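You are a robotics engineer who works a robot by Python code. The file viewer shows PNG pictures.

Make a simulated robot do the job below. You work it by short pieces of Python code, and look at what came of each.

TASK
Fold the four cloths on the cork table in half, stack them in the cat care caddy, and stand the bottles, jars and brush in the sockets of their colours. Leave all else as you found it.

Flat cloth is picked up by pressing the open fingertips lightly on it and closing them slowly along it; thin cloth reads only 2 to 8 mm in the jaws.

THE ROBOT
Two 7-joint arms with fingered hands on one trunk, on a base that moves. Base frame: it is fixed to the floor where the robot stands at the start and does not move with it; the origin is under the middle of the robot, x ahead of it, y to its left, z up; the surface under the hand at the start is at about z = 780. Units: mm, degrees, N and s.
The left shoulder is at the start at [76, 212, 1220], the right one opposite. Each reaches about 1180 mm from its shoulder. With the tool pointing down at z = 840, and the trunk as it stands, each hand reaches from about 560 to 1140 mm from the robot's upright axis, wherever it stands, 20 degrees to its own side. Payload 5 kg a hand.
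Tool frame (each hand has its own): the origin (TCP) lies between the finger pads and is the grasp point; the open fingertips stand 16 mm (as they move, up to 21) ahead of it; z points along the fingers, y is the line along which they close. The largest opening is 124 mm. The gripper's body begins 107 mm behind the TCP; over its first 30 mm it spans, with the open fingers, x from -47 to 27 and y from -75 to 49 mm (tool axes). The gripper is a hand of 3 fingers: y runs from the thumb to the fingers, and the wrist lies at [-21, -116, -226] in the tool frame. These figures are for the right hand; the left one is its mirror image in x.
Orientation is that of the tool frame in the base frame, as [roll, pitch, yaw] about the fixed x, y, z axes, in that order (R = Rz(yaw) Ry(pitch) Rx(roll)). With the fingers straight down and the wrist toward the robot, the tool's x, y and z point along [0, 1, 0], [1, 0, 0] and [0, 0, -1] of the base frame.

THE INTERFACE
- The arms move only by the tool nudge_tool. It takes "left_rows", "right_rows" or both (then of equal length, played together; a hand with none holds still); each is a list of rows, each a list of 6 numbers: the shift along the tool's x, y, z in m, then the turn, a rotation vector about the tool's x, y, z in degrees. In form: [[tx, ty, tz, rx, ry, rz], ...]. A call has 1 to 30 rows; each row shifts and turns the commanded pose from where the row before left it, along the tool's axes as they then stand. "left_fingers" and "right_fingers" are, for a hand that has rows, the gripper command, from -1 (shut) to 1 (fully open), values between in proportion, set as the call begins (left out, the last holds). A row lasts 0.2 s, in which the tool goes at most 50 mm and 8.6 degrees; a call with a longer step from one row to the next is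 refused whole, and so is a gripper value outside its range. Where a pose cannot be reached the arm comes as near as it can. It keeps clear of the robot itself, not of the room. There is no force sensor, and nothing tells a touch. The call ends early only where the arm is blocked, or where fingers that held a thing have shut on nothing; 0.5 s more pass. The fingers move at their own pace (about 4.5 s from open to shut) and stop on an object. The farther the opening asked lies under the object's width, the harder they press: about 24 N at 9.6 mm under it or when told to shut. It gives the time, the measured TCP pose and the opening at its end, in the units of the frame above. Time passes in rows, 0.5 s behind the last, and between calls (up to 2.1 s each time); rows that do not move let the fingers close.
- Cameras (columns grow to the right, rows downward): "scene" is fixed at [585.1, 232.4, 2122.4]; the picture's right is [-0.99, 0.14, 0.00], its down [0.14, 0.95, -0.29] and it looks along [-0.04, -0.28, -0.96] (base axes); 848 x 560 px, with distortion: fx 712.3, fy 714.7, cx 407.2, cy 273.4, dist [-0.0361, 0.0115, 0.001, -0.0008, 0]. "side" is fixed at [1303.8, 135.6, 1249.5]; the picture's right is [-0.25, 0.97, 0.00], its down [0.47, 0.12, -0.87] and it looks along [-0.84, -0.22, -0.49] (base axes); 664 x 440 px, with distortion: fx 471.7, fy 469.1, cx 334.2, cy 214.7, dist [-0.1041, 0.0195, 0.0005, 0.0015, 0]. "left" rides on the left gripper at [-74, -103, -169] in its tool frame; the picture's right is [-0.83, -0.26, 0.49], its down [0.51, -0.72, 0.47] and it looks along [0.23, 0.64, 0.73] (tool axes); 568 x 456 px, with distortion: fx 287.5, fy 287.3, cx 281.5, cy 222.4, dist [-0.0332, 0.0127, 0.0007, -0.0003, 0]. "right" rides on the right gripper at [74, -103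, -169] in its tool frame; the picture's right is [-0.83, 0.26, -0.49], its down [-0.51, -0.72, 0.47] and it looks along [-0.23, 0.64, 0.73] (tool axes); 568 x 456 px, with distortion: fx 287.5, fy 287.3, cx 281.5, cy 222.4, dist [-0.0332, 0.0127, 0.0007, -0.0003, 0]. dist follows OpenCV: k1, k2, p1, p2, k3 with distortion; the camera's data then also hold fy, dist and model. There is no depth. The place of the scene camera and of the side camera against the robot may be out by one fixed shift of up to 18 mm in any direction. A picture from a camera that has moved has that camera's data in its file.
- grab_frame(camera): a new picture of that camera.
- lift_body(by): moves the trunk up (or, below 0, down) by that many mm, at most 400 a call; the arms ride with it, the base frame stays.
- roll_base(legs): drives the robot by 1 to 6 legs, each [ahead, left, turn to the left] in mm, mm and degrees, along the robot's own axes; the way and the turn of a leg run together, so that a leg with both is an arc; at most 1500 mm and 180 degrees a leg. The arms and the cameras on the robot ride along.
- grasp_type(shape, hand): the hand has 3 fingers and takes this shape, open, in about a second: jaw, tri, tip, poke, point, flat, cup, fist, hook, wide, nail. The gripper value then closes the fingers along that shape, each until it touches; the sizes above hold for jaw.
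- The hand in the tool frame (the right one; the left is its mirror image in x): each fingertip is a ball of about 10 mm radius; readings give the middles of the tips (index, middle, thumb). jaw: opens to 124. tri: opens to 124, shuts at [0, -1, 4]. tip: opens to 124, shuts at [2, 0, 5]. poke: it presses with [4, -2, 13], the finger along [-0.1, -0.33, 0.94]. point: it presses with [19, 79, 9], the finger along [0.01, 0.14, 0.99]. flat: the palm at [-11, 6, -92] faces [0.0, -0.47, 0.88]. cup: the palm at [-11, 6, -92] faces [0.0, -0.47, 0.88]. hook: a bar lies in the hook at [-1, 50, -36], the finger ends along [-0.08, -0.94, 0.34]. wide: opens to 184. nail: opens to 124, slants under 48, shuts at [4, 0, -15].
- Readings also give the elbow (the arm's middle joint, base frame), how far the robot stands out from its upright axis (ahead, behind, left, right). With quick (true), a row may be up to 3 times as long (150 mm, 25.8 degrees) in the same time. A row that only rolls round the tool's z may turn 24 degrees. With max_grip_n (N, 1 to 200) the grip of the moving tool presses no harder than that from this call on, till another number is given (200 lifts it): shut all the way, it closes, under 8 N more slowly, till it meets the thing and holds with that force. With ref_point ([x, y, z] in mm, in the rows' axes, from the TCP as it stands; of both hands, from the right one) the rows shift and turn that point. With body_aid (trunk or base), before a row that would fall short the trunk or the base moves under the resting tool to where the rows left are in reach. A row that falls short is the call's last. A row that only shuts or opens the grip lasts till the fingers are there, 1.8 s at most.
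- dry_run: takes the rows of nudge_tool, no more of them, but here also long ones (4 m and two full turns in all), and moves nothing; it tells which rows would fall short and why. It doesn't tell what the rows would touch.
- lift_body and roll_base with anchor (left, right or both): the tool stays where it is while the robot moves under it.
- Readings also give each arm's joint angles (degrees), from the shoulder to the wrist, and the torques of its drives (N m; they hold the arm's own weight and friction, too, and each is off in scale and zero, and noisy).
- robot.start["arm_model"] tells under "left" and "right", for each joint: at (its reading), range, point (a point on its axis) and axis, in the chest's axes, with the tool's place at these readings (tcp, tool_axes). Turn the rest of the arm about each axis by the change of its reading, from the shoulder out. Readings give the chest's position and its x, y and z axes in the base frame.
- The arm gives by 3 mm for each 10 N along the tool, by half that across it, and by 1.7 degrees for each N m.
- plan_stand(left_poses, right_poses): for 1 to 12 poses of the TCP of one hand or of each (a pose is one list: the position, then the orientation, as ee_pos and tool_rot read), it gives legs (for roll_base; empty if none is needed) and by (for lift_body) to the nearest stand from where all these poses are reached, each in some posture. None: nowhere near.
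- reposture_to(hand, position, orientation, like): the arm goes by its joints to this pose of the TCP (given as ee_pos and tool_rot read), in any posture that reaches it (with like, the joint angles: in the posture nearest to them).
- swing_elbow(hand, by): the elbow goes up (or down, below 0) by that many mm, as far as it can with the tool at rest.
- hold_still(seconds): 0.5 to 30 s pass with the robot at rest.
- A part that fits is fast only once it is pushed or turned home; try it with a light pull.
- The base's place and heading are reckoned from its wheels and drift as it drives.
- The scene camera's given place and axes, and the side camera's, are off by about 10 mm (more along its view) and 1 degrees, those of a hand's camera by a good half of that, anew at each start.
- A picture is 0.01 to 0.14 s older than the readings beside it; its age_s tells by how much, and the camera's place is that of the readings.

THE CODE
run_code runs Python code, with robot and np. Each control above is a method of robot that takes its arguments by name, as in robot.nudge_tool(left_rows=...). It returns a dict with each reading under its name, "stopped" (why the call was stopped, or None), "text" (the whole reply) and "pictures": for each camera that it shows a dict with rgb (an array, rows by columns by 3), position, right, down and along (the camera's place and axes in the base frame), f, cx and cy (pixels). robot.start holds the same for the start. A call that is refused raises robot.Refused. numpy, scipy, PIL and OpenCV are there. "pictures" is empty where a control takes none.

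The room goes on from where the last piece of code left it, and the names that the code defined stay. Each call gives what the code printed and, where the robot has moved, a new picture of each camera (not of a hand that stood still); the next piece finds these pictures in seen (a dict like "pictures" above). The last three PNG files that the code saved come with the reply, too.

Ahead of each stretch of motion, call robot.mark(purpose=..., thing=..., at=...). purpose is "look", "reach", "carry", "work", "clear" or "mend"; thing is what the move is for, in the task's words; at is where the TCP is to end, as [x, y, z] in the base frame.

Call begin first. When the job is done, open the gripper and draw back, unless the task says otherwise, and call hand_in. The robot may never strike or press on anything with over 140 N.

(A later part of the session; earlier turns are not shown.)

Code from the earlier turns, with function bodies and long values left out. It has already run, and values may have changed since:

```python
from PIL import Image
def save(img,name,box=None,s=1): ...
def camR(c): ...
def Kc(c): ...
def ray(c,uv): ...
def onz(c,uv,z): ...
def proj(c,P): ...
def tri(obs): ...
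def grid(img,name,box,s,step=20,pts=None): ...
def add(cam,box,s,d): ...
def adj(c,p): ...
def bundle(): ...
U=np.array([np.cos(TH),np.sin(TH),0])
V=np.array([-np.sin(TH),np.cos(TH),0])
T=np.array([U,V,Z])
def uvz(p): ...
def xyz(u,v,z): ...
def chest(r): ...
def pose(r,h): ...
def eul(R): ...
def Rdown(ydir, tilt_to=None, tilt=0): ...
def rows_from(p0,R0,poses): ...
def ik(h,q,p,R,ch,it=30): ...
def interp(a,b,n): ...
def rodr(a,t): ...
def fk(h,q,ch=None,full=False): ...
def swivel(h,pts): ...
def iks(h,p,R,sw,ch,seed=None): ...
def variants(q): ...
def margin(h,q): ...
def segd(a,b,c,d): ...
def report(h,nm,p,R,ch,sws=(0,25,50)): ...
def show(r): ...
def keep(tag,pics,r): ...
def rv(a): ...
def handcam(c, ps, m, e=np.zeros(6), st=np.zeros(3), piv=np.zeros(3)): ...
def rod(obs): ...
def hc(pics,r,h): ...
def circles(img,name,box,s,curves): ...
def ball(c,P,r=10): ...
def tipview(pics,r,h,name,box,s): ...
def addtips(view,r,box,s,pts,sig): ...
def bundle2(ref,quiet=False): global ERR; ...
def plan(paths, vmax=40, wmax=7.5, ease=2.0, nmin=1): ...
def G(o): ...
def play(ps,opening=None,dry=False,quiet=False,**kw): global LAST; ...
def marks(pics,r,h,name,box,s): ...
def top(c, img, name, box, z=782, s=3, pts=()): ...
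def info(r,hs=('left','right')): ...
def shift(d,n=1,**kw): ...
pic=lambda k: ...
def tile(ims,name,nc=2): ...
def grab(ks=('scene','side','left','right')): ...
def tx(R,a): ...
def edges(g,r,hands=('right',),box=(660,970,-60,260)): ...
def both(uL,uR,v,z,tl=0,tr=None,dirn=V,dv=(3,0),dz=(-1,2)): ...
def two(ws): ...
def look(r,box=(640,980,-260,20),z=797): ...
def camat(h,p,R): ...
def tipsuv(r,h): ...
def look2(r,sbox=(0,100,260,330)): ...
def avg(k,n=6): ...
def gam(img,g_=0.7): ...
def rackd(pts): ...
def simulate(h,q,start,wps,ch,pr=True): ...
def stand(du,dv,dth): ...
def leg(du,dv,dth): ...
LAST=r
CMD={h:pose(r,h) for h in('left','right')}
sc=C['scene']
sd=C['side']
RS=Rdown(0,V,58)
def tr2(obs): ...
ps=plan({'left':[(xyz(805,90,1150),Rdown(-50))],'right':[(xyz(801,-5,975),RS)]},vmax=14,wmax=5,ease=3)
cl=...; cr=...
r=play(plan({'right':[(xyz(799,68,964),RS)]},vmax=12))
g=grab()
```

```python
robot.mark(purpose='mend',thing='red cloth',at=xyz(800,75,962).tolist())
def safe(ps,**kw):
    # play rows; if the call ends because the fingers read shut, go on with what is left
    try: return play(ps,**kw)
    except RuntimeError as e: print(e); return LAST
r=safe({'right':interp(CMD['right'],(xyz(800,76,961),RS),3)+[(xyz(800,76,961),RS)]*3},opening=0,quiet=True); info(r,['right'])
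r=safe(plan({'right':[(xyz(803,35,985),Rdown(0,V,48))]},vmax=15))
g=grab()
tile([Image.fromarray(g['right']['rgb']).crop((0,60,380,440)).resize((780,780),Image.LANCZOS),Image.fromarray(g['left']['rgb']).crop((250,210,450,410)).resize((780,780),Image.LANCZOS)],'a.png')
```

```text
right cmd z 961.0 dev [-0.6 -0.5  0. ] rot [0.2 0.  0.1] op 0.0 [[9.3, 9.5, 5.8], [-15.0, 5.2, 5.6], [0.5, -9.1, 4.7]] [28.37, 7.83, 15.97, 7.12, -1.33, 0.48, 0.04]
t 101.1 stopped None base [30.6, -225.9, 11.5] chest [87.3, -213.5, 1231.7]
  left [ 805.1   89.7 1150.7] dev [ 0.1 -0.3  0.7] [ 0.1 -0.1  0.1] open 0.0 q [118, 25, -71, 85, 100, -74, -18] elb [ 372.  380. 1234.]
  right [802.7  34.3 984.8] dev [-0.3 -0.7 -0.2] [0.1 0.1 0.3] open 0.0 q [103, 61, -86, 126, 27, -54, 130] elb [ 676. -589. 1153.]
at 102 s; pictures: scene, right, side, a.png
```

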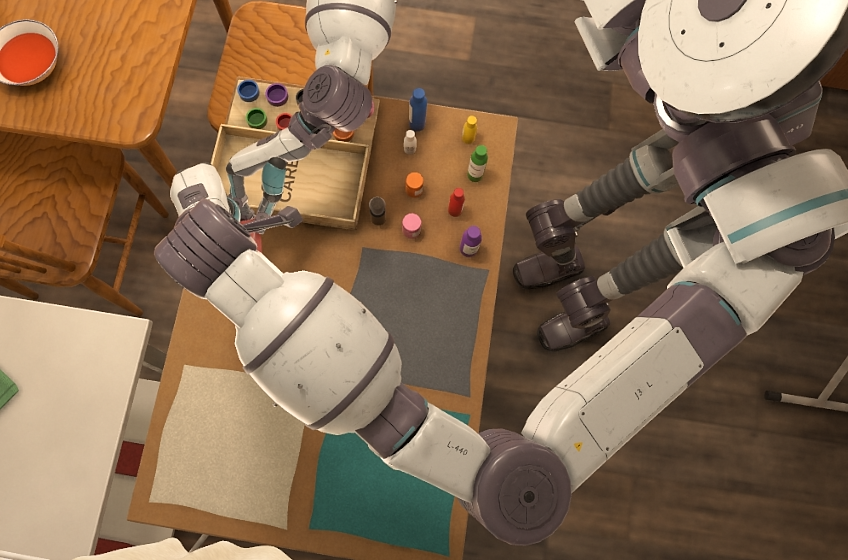

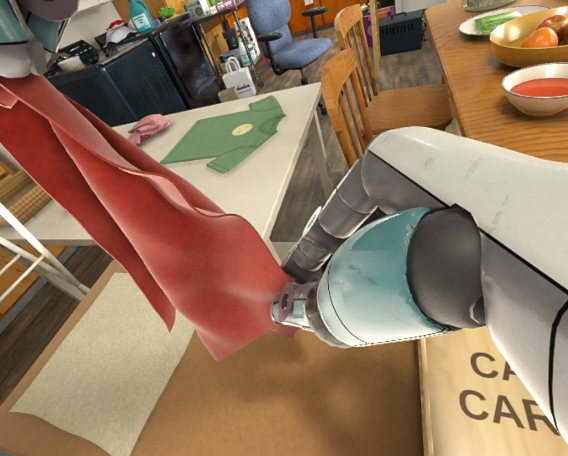

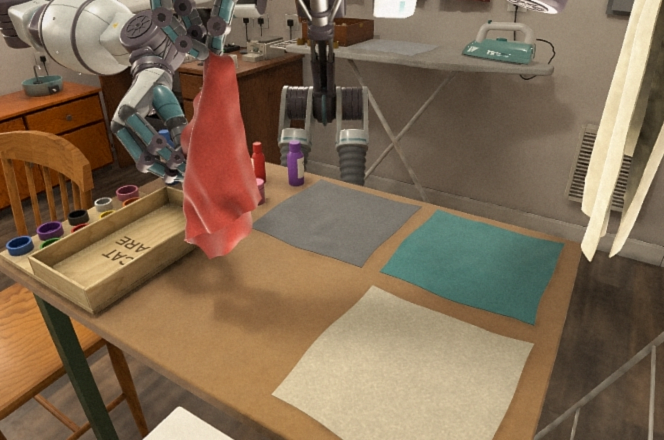

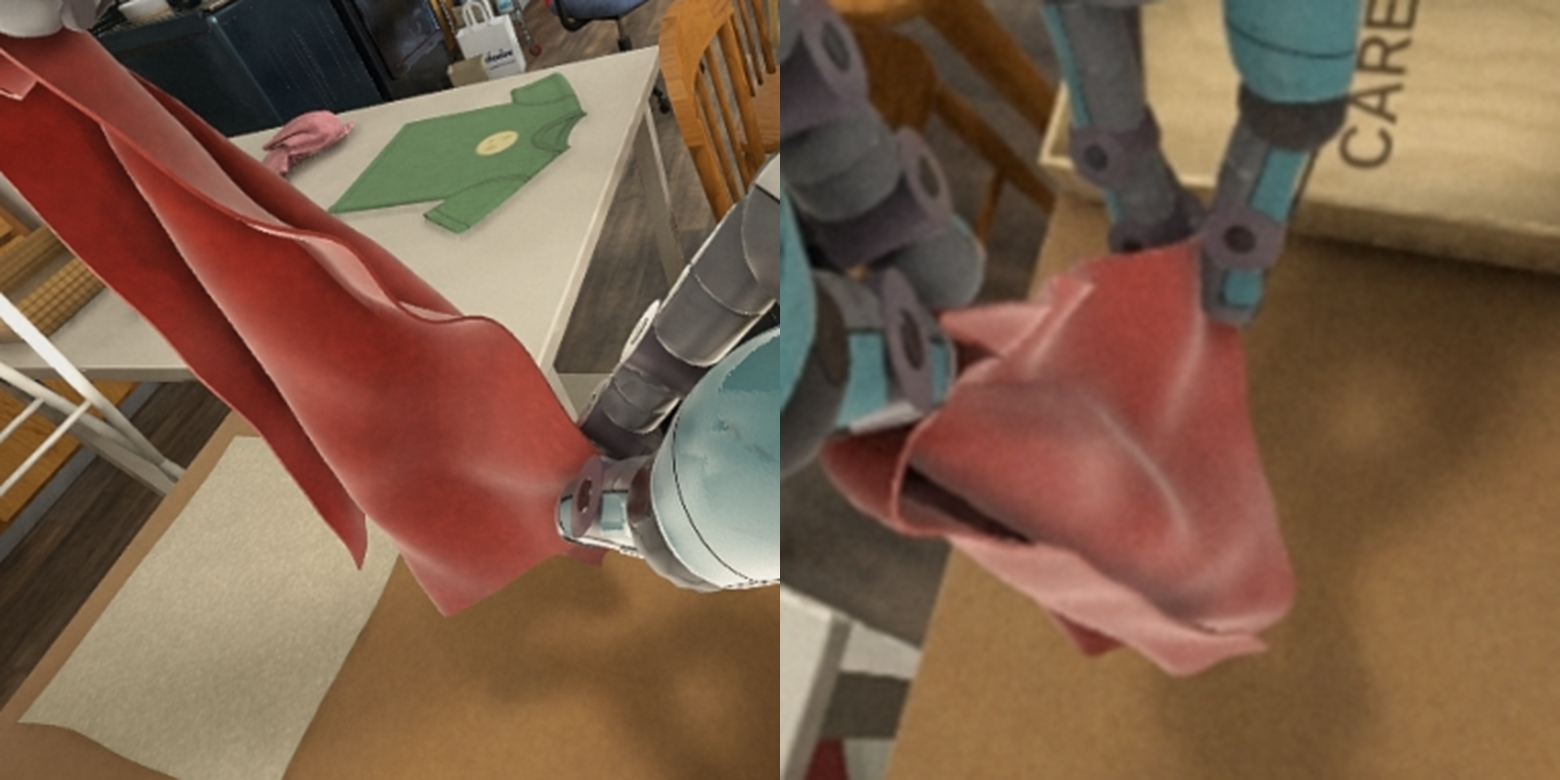

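```python
robot.mark(purpose='mend',thing='red cloth',at=xyz(897,100,1060).tolist())
dd=(-U+V)/np.sqrt(2)
ps=plan({'left':[(xyz(755,140,1110),Rdown(-35)),(xyz(713,100,1062),Rdown(0))],'right':[(xyz(858,38,1020),Rdown(45,dd,22)),(xyz(897,100,1062),Rdown(90,-U,8))]},vmax=22,wmax=6.5,ease=3)
print([round(np.linalg.norm(a[0]-b[0])) for a,b in zip(ps['left'],ps['right'])])
if play(ps,dry=True):
    r=safe(ps)
    g=look2(r,(60,60,330,380))
```

```text
[173, 172, 170, 169, 168, 168, 168, 169, 170, 171, 171, 170, 169, 169, 170, 174, 179, 183, 184]
dry 19 every row is in reach
t 106.1 stopped None base [30.5, -225.9, 11.5] chest [86.8, -213.6, 1232.5]
  left [ 714.3   99.5 1063.4] dev [ 1.3 -0.5  1.4] [-0.5  0.1 -0.1] open 0.0 q [117, 37, -80, 116, 64, -75, 53] elb [ 293.  436. 1221.]
  right [ 894.4  100.5 1061.9] dev [-2.6  0.5 -0.1] [-0.2  0.4 -0.1] open 0.0 q [120, 38, -85, 76, 113, -65, -25] elb [ 739. -404. 1237.]
at 107 s; pictures: scene, right, left, side, a.png, b.png
```

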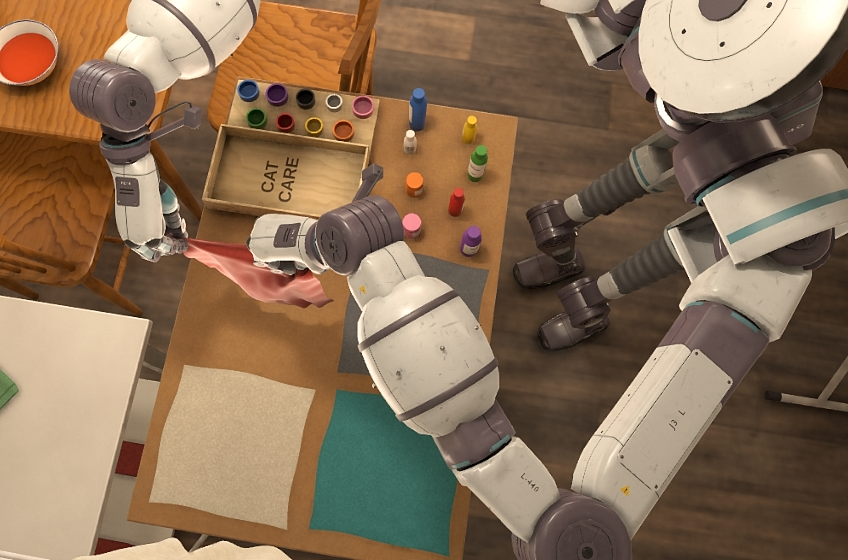

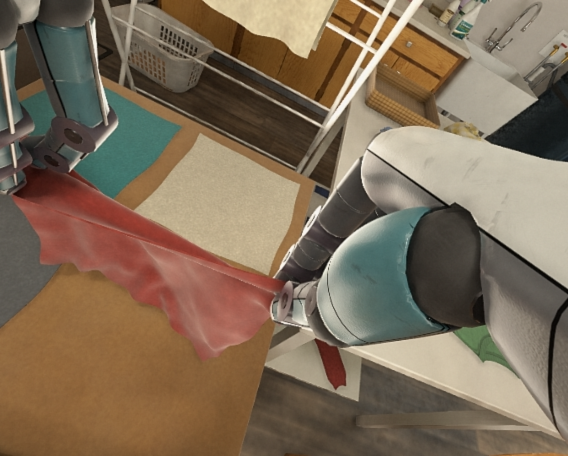

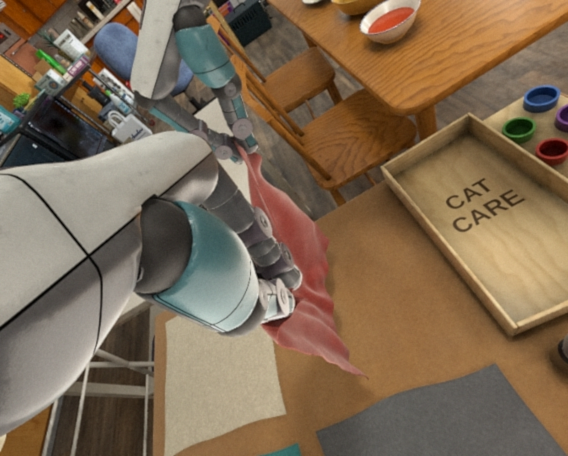

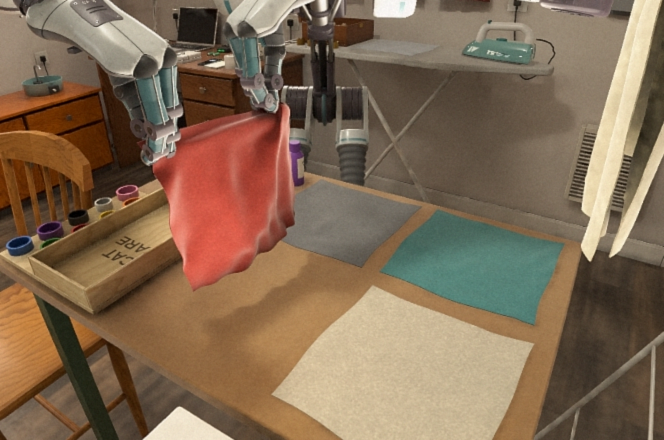

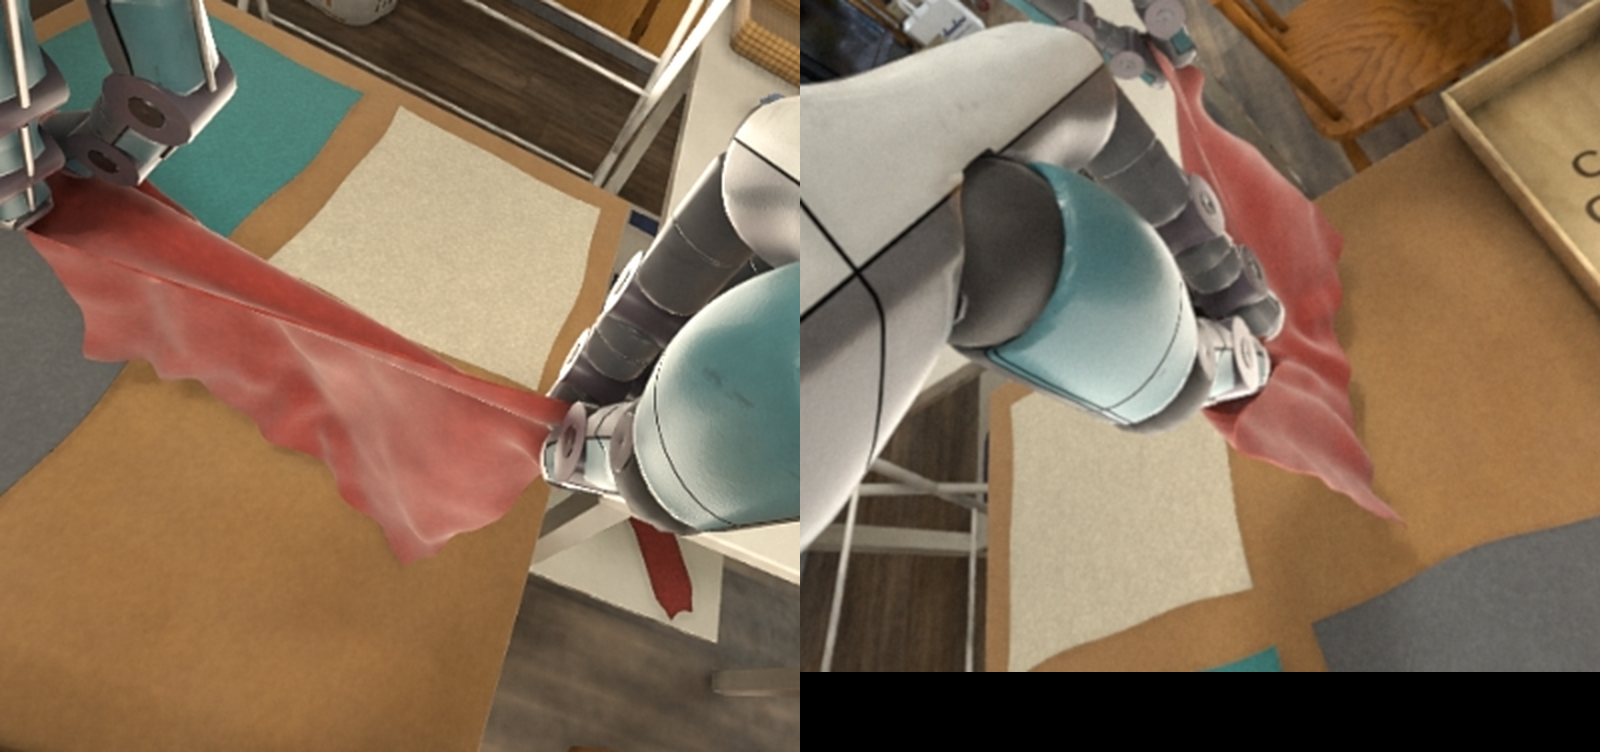

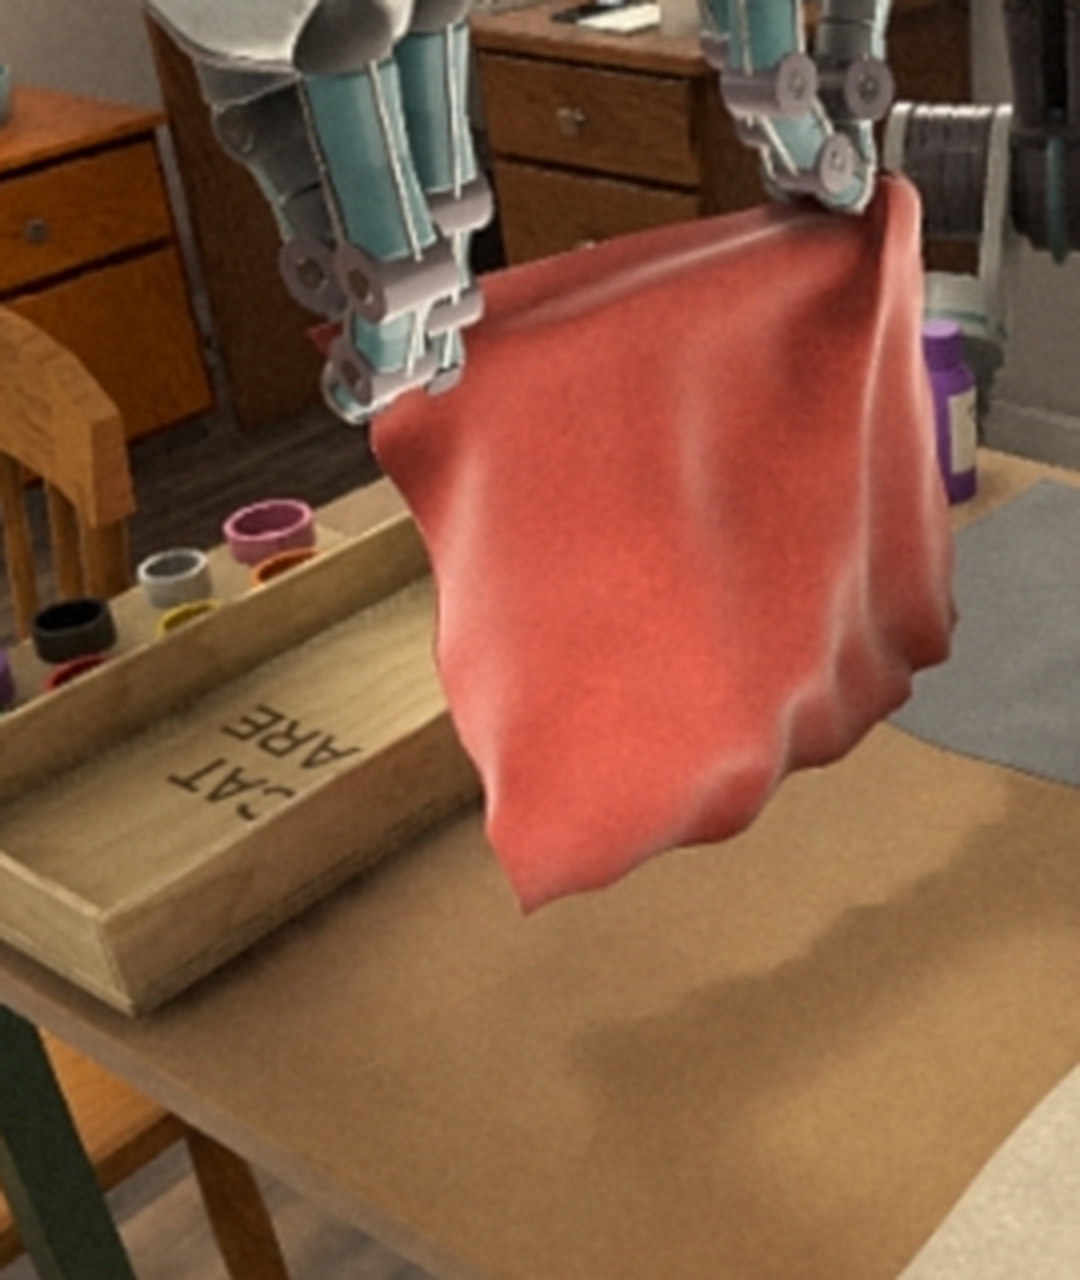

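```python
cl=hc(g,r,'left');cr=hc(g,r,'right')
print('far',tr2([(sd,(191.5,288)),(cr,(203,361))])); print('near',tr2([(cr,(42,259)),(cl,(363,380)),(sc,(331,303))]))
R0L=Rdown(0);R8=Rdown(90,-U,8)
pL=[(xyz(742,205,1045),R0L),(xyz(745,215,1010),R0L),(xyz(745,130,925),R0L),(xyz(745,12,822),R0L)]
pR=[(p+xyz(177,0,0),R8) for p,_ in pL]; pR[-1]=(pR[-1][0]+xyz(0,0,8),Rdown(90,V,15))
simulate('left',LAST['left_joint angles'],CMD['left'],list(zip('abcd',pL)),chest(LAST))
ps=plan({'left':pL,'right':pR},vmax=22,ease=3); print(play(ps,dry=True))
```

```text
far (array([878.8,  87. , 838.4]), [[0.7, -0.2], [0.4, 0.7]])
near (array([669.2, 116.6, 865.3]), [[2.7, 0.2], [-1.3, 0.5], [1.3, -1.3]])
left a [115.  42. -80. 107.  68. -68.  39.] err 0.0 elbow [ 252.  455. 1208.] rack 149
left b [113.  43. -81. 106.  65. -66.  38.] err 0.0 elbow [ 247.  456. 1192.] rack 153
left c [107.  37. -85. 110.  54. -65.  50.] err 0.0 elbow [ 286.  432. 1147.] rack 160
left d [ 99.  26. -90. 109.  39. -68.  62.] err 0.0 elbow [ 346.  373. 1077.] rack 176
dry 23 every row is in reach
True
at 108 s; pictures: scene, side
```

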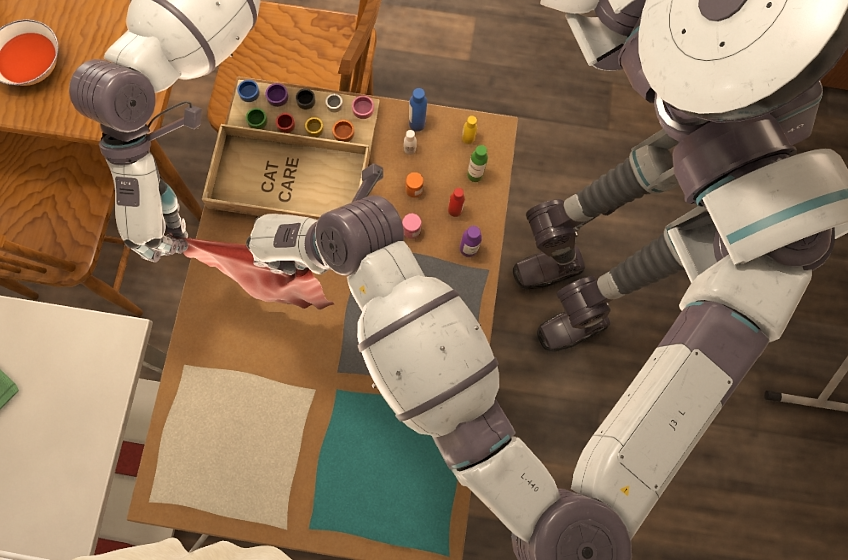

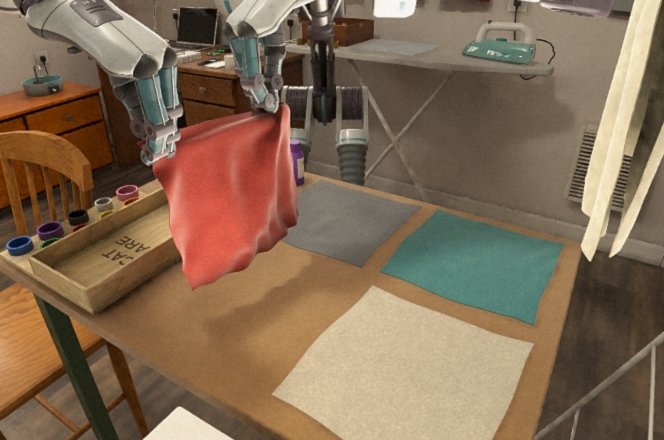

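```python
import inspect
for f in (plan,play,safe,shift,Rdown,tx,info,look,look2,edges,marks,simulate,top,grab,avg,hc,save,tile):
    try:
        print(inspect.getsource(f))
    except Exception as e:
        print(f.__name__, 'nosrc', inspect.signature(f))
print({h:(uvz(CMD[h][0]).round(1)) for h in CMD})
print({h:(len(ps[h]), uvz(ps[h][-1][0]).round(1)) for h in ps})
g=grab()
print(type(g), g.keys())
```

```text
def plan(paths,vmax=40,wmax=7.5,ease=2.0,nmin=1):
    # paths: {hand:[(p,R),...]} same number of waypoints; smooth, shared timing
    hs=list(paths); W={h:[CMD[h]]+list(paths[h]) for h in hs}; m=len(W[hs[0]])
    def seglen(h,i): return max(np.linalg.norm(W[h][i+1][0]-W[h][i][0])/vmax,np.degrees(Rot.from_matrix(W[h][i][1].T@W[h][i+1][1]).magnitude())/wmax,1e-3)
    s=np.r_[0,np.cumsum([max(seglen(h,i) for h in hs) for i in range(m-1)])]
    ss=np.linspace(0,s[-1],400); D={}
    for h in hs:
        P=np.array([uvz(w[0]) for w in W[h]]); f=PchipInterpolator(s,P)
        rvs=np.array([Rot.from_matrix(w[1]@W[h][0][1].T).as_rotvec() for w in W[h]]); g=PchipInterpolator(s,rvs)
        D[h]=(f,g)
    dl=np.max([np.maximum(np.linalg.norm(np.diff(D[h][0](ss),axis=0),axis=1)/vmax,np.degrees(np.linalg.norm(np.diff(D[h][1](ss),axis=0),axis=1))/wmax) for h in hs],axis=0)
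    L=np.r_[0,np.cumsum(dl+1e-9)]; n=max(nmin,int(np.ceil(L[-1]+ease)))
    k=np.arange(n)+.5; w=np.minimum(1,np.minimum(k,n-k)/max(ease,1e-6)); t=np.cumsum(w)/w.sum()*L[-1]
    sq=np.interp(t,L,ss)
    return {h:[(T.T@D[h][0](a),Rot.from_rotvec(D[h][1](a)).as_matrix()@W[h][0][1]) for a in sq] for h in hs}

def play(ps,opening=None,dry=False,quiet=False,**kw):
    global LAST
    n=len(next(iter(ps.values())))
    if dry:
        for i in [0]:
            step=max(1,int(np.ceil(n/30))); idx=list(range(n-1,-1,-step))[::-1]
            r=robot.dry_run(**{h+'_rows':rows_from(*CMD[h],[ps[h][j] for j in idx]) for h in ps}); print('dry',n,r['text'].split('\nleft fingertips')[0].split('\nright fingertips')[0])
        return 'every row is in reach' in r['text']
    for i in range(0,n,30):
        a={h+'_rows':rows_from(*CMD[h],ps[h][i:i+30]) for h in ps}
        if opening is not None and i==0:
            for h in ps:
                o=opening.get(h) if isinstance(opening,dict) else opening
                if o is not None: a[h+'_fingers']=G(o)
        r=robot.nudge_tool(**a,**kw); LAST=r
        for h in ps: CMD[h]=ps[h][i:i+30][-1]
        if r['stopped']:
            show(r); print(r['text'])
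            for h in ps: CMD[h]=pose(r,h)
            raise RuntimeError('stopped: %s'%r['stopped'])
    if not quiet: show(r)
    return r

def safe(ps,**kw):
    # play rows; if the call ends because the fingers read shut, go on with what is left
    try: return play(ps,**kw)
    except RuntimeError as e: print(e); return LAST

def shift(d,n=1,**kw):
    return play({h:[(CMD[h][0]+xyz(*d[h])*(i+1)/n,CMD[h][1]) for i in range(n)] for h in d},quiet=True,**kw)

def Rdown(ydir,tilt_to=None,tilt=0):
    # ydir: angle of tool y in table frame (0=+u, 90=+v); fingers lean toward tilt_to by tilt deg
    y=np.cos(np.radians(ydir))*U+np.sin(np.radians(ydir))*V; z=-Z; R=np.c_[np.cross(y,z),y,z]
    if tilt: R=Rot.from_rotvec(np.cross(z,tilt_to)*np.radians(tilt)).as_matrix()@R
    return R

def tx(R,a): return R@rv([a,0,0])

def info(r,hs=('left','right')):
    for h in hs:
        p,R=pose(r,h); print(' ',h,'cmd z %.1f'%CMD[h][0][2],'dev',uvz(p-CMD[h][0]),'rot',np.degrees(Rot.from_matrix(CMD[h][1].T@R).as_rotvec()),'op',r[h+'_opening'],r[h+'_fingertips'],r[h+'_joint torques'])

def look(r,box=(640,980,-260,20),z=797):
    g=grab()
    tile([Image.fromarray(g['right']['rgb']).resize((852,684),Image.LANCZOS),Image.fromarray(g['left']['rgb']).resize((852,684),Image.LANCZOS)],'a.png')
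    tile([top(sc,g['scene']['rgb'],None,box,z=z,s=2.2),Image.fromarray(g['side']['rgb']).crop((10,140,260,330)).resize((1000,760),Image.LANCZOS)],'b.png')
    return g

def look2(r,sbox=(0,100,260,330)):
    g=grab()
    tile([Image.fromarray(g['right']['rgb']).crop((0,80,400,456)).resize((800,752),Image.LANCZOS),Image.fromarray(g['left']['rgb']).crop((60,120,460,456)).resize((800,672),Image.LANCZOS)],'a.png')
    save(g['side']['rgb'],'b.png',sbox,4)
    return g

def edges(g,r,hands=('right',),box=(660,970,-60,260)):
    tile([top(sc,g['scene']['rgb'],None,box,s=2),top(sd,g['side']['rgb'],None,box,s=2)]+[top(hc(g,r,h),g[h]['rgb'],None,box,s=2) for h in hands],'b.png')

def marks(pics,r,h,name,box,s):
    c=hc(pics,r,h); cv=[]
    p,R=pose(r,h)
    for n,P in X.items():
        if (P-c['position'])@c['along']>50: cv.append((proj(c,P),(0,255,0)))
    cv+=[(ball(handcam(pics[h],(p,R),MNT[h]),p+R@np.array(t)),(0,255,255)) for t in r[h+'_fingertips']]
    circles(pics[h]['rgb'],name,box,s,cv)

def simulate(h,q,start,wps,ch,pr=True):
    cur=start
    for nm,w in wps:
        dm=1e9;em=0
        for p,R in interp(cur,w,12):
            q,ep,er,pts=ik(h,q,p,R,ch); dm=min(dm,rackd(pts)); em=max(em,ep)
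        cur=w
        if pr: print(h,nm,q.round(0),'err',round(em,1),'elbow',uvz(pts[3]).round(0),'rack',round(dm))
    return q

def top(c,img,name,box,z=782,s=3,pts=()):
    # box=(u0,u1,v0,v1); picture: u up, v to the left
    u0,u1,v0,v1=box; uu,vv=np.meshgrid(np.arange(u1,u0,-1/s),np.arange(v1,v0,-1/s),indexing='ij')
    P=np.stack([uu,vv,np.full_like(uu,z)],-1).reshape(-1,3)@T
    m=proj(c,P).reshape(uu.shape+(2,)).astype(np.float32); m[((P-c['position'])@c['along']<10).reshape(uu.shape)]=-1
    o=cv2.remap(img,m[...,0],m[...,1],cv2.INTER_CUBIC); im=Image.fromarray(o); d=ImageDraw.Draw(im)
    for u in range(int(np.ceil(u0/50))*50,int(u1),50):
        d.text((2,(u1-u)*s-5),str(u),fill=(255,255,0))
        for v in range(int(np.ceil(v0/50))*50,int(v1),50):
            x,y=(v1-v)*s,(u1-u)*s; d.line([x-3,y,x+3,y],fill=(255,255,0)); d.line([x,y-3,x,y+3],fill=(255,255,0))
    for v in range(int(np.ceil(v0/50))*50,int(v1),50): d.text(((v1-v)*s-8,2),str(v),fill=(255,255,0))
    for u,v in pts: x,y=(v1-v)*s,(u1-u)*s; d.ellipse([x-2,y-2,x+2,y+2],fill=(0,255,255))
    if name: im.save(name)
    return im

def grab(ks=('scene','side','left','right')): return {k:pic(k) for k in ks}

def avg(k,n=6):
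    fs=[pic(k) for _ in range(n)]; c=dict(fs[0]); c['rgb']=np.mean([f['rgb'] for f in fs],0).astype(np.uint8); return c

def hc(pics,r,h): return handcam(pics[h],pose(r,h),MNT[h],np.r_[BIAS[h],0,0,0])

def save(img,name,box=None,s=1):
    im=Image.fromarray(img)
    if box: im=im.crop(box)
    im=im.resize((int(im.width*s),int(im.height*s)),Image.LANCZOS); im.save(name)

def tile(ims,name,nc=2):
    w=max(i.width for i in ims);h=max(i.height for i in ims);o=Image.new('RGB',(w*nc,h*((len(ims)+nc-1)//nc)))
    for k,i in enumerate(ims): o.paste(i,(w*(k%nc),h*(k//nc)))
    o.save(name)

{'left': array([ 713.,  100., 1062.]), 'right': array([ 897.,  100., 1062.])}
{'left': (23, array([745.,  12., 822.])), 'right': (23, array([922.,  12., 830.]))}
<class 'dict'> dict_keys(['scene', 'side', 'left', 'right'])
at 108 s; pictures: none, as the robot has not moved
```

```python
g=grab()
save(g['scene']['rgb'],'a.png',None,1.6)
save(g['side']['rgb'],'b.png',None,2)
tile([Image.fromarray(g['right']['rgb']).resize((852,684),Image.LANCZOS),Image.fromarray(g['left']['rgb']).resize((852,684),Image.LANCZOS)],'c.png')
```

```text
at 108 s; pictures: a.png, b.png, c.png
```

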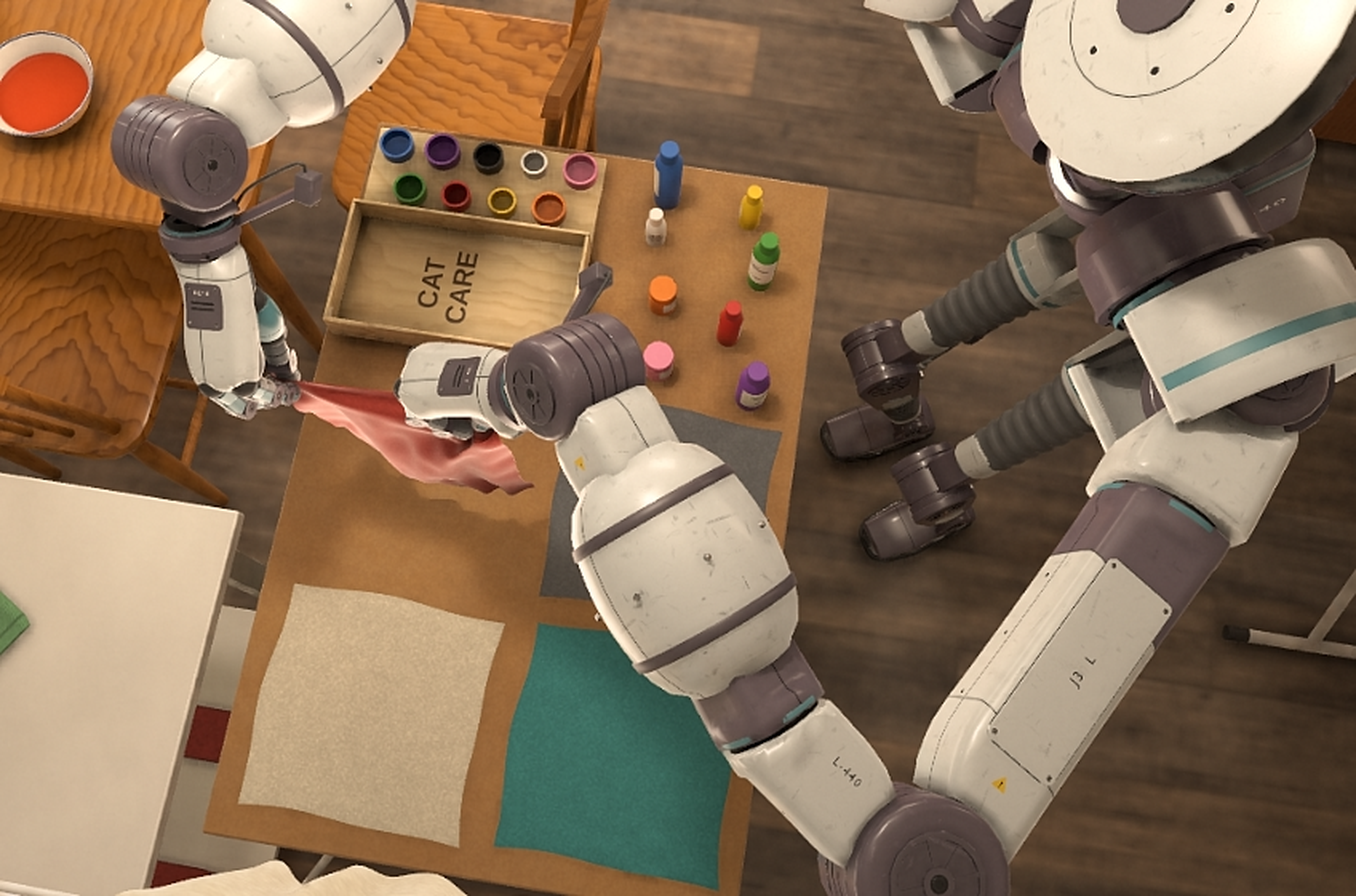

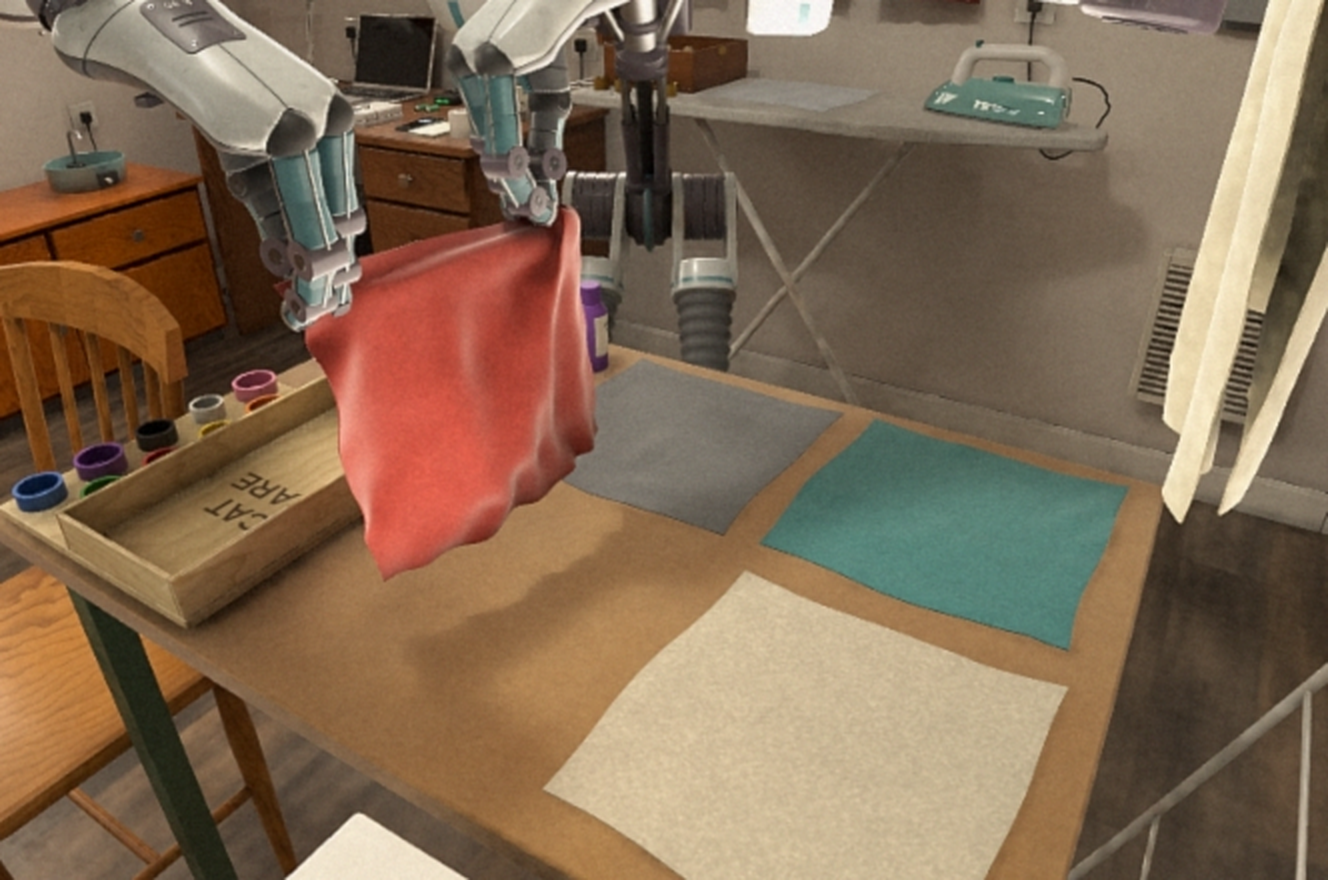

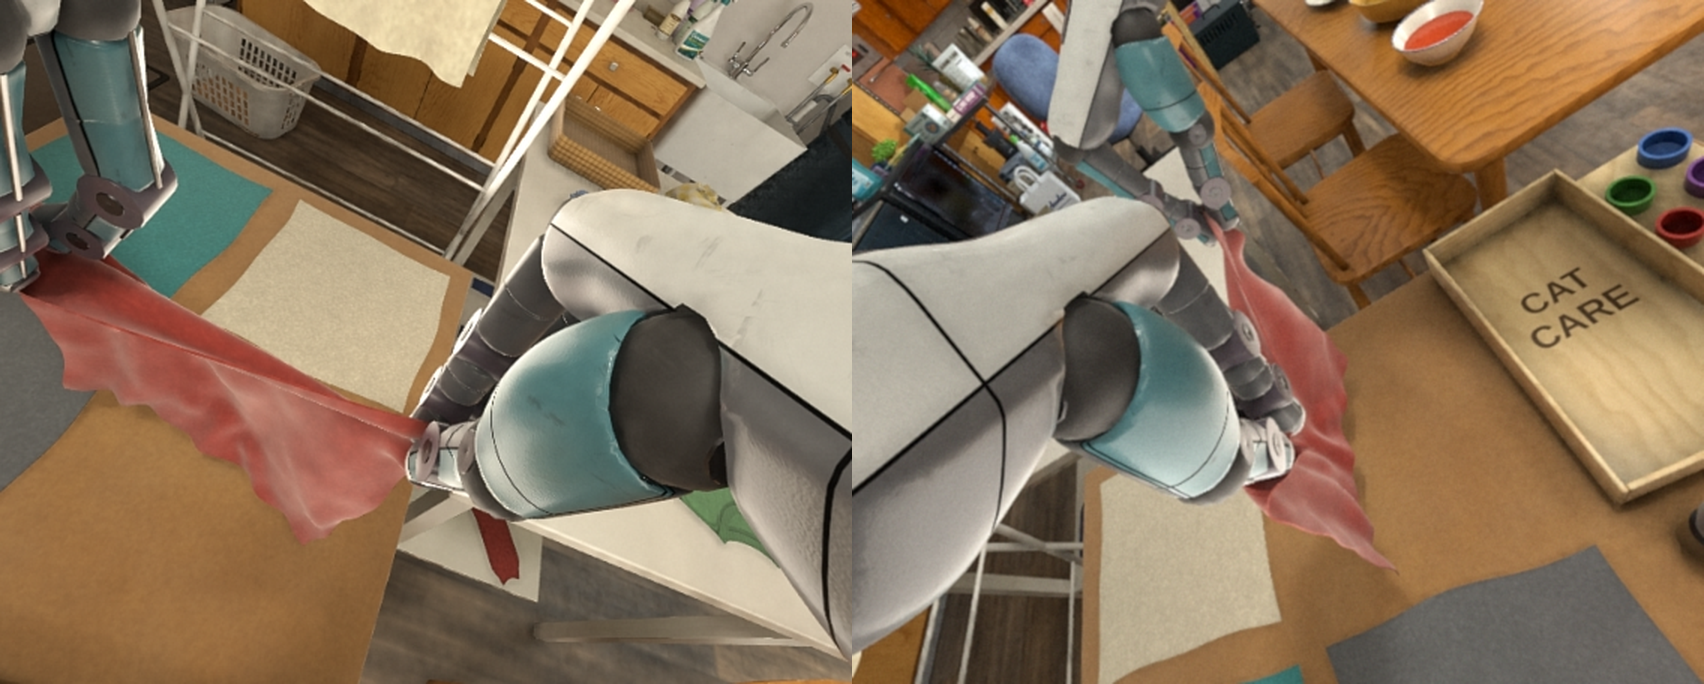

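```python
R0=Rdown(0)
pL=[(xyz(735,205,1022),R0),(xyz(740,222,987),R0),(xyz(740,155,907),R0),(xyz(740,44,820),R0)]
pR=[(xyz(912,205,1046),Rdown(90,-U,4)),(xyz(916,222,1011),Rdown(90)),(xyz(916,138,925),Rdown(90,V,8)),(xyz(916,20,826),Rdown(90,V,15))]
ps=plan({'left':pL,'right':pR},vmax=28)
print([round(np.linalg.norm(a[0]-b[0])) for a,b in zip(ps['left'],ps['right'])])
if play(ps,dry=True):
    robot.mark(purpose='mend',thing='red cloth',at=xyz(740,44,820).tolist())
    r=safe(ps); info(r)
    g=grab(); edges(g,r,('right','left')); save(g['side']['rgb'],'c.png',(100,100,460,380),4)
```

```text
[184, 182, 181, 179, 179, 178, 178, 177, 177, 178, 178, 178, 178, 178, 178, 178, 178, 178]
dry 18 every row is in reach
t 111.6 stopped None base [30.6, -225.9, 11.5] chest [87.1, -213.6, 1232.0]
  left [740.5  43.8 820.4] dev [ 0.5 -0.2  0.4] [-0.3  0.1  0.2] open 0.0 q [99, 29, -89, 109, 40, -66, 59] elb [ 323.  389. 1077.]
  right [915.8  19.3 826.1] dev [-0.2 -0.7  0.1] [-0.   0.   0.2] open 0.0 q [96, 50, -81, 83, 115, -38, -50] elb [ 698. -515. 1100.]
  left cmd z 820.0 dev [ 0.5 -0.2  0.4] rot [-0.3  0.1  0.2] op 0.0 [[-8.9, 2.2, 4.4], [16.6, 2.9, 5.4], [3.3, -10.7, 4.4]] [23.82, -4.12, 21.26, 3.47, -0.74, 0.32, 0.62]
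  right cmd z 826.0 dev [-0.2 -0.7  0.1] rot [-0.   0.   0.2] op 0.0 [[4.3, 7.7, 5.1], [-16.3, 1.9, 4.3], [-1.5, -7.0, 4.9]] [37.15, 8.74, 17.26, 4.98, 0.62, 1.13, 0.12]
at 112 s; pictures: scene, right, left, side, b.png, c.png
```

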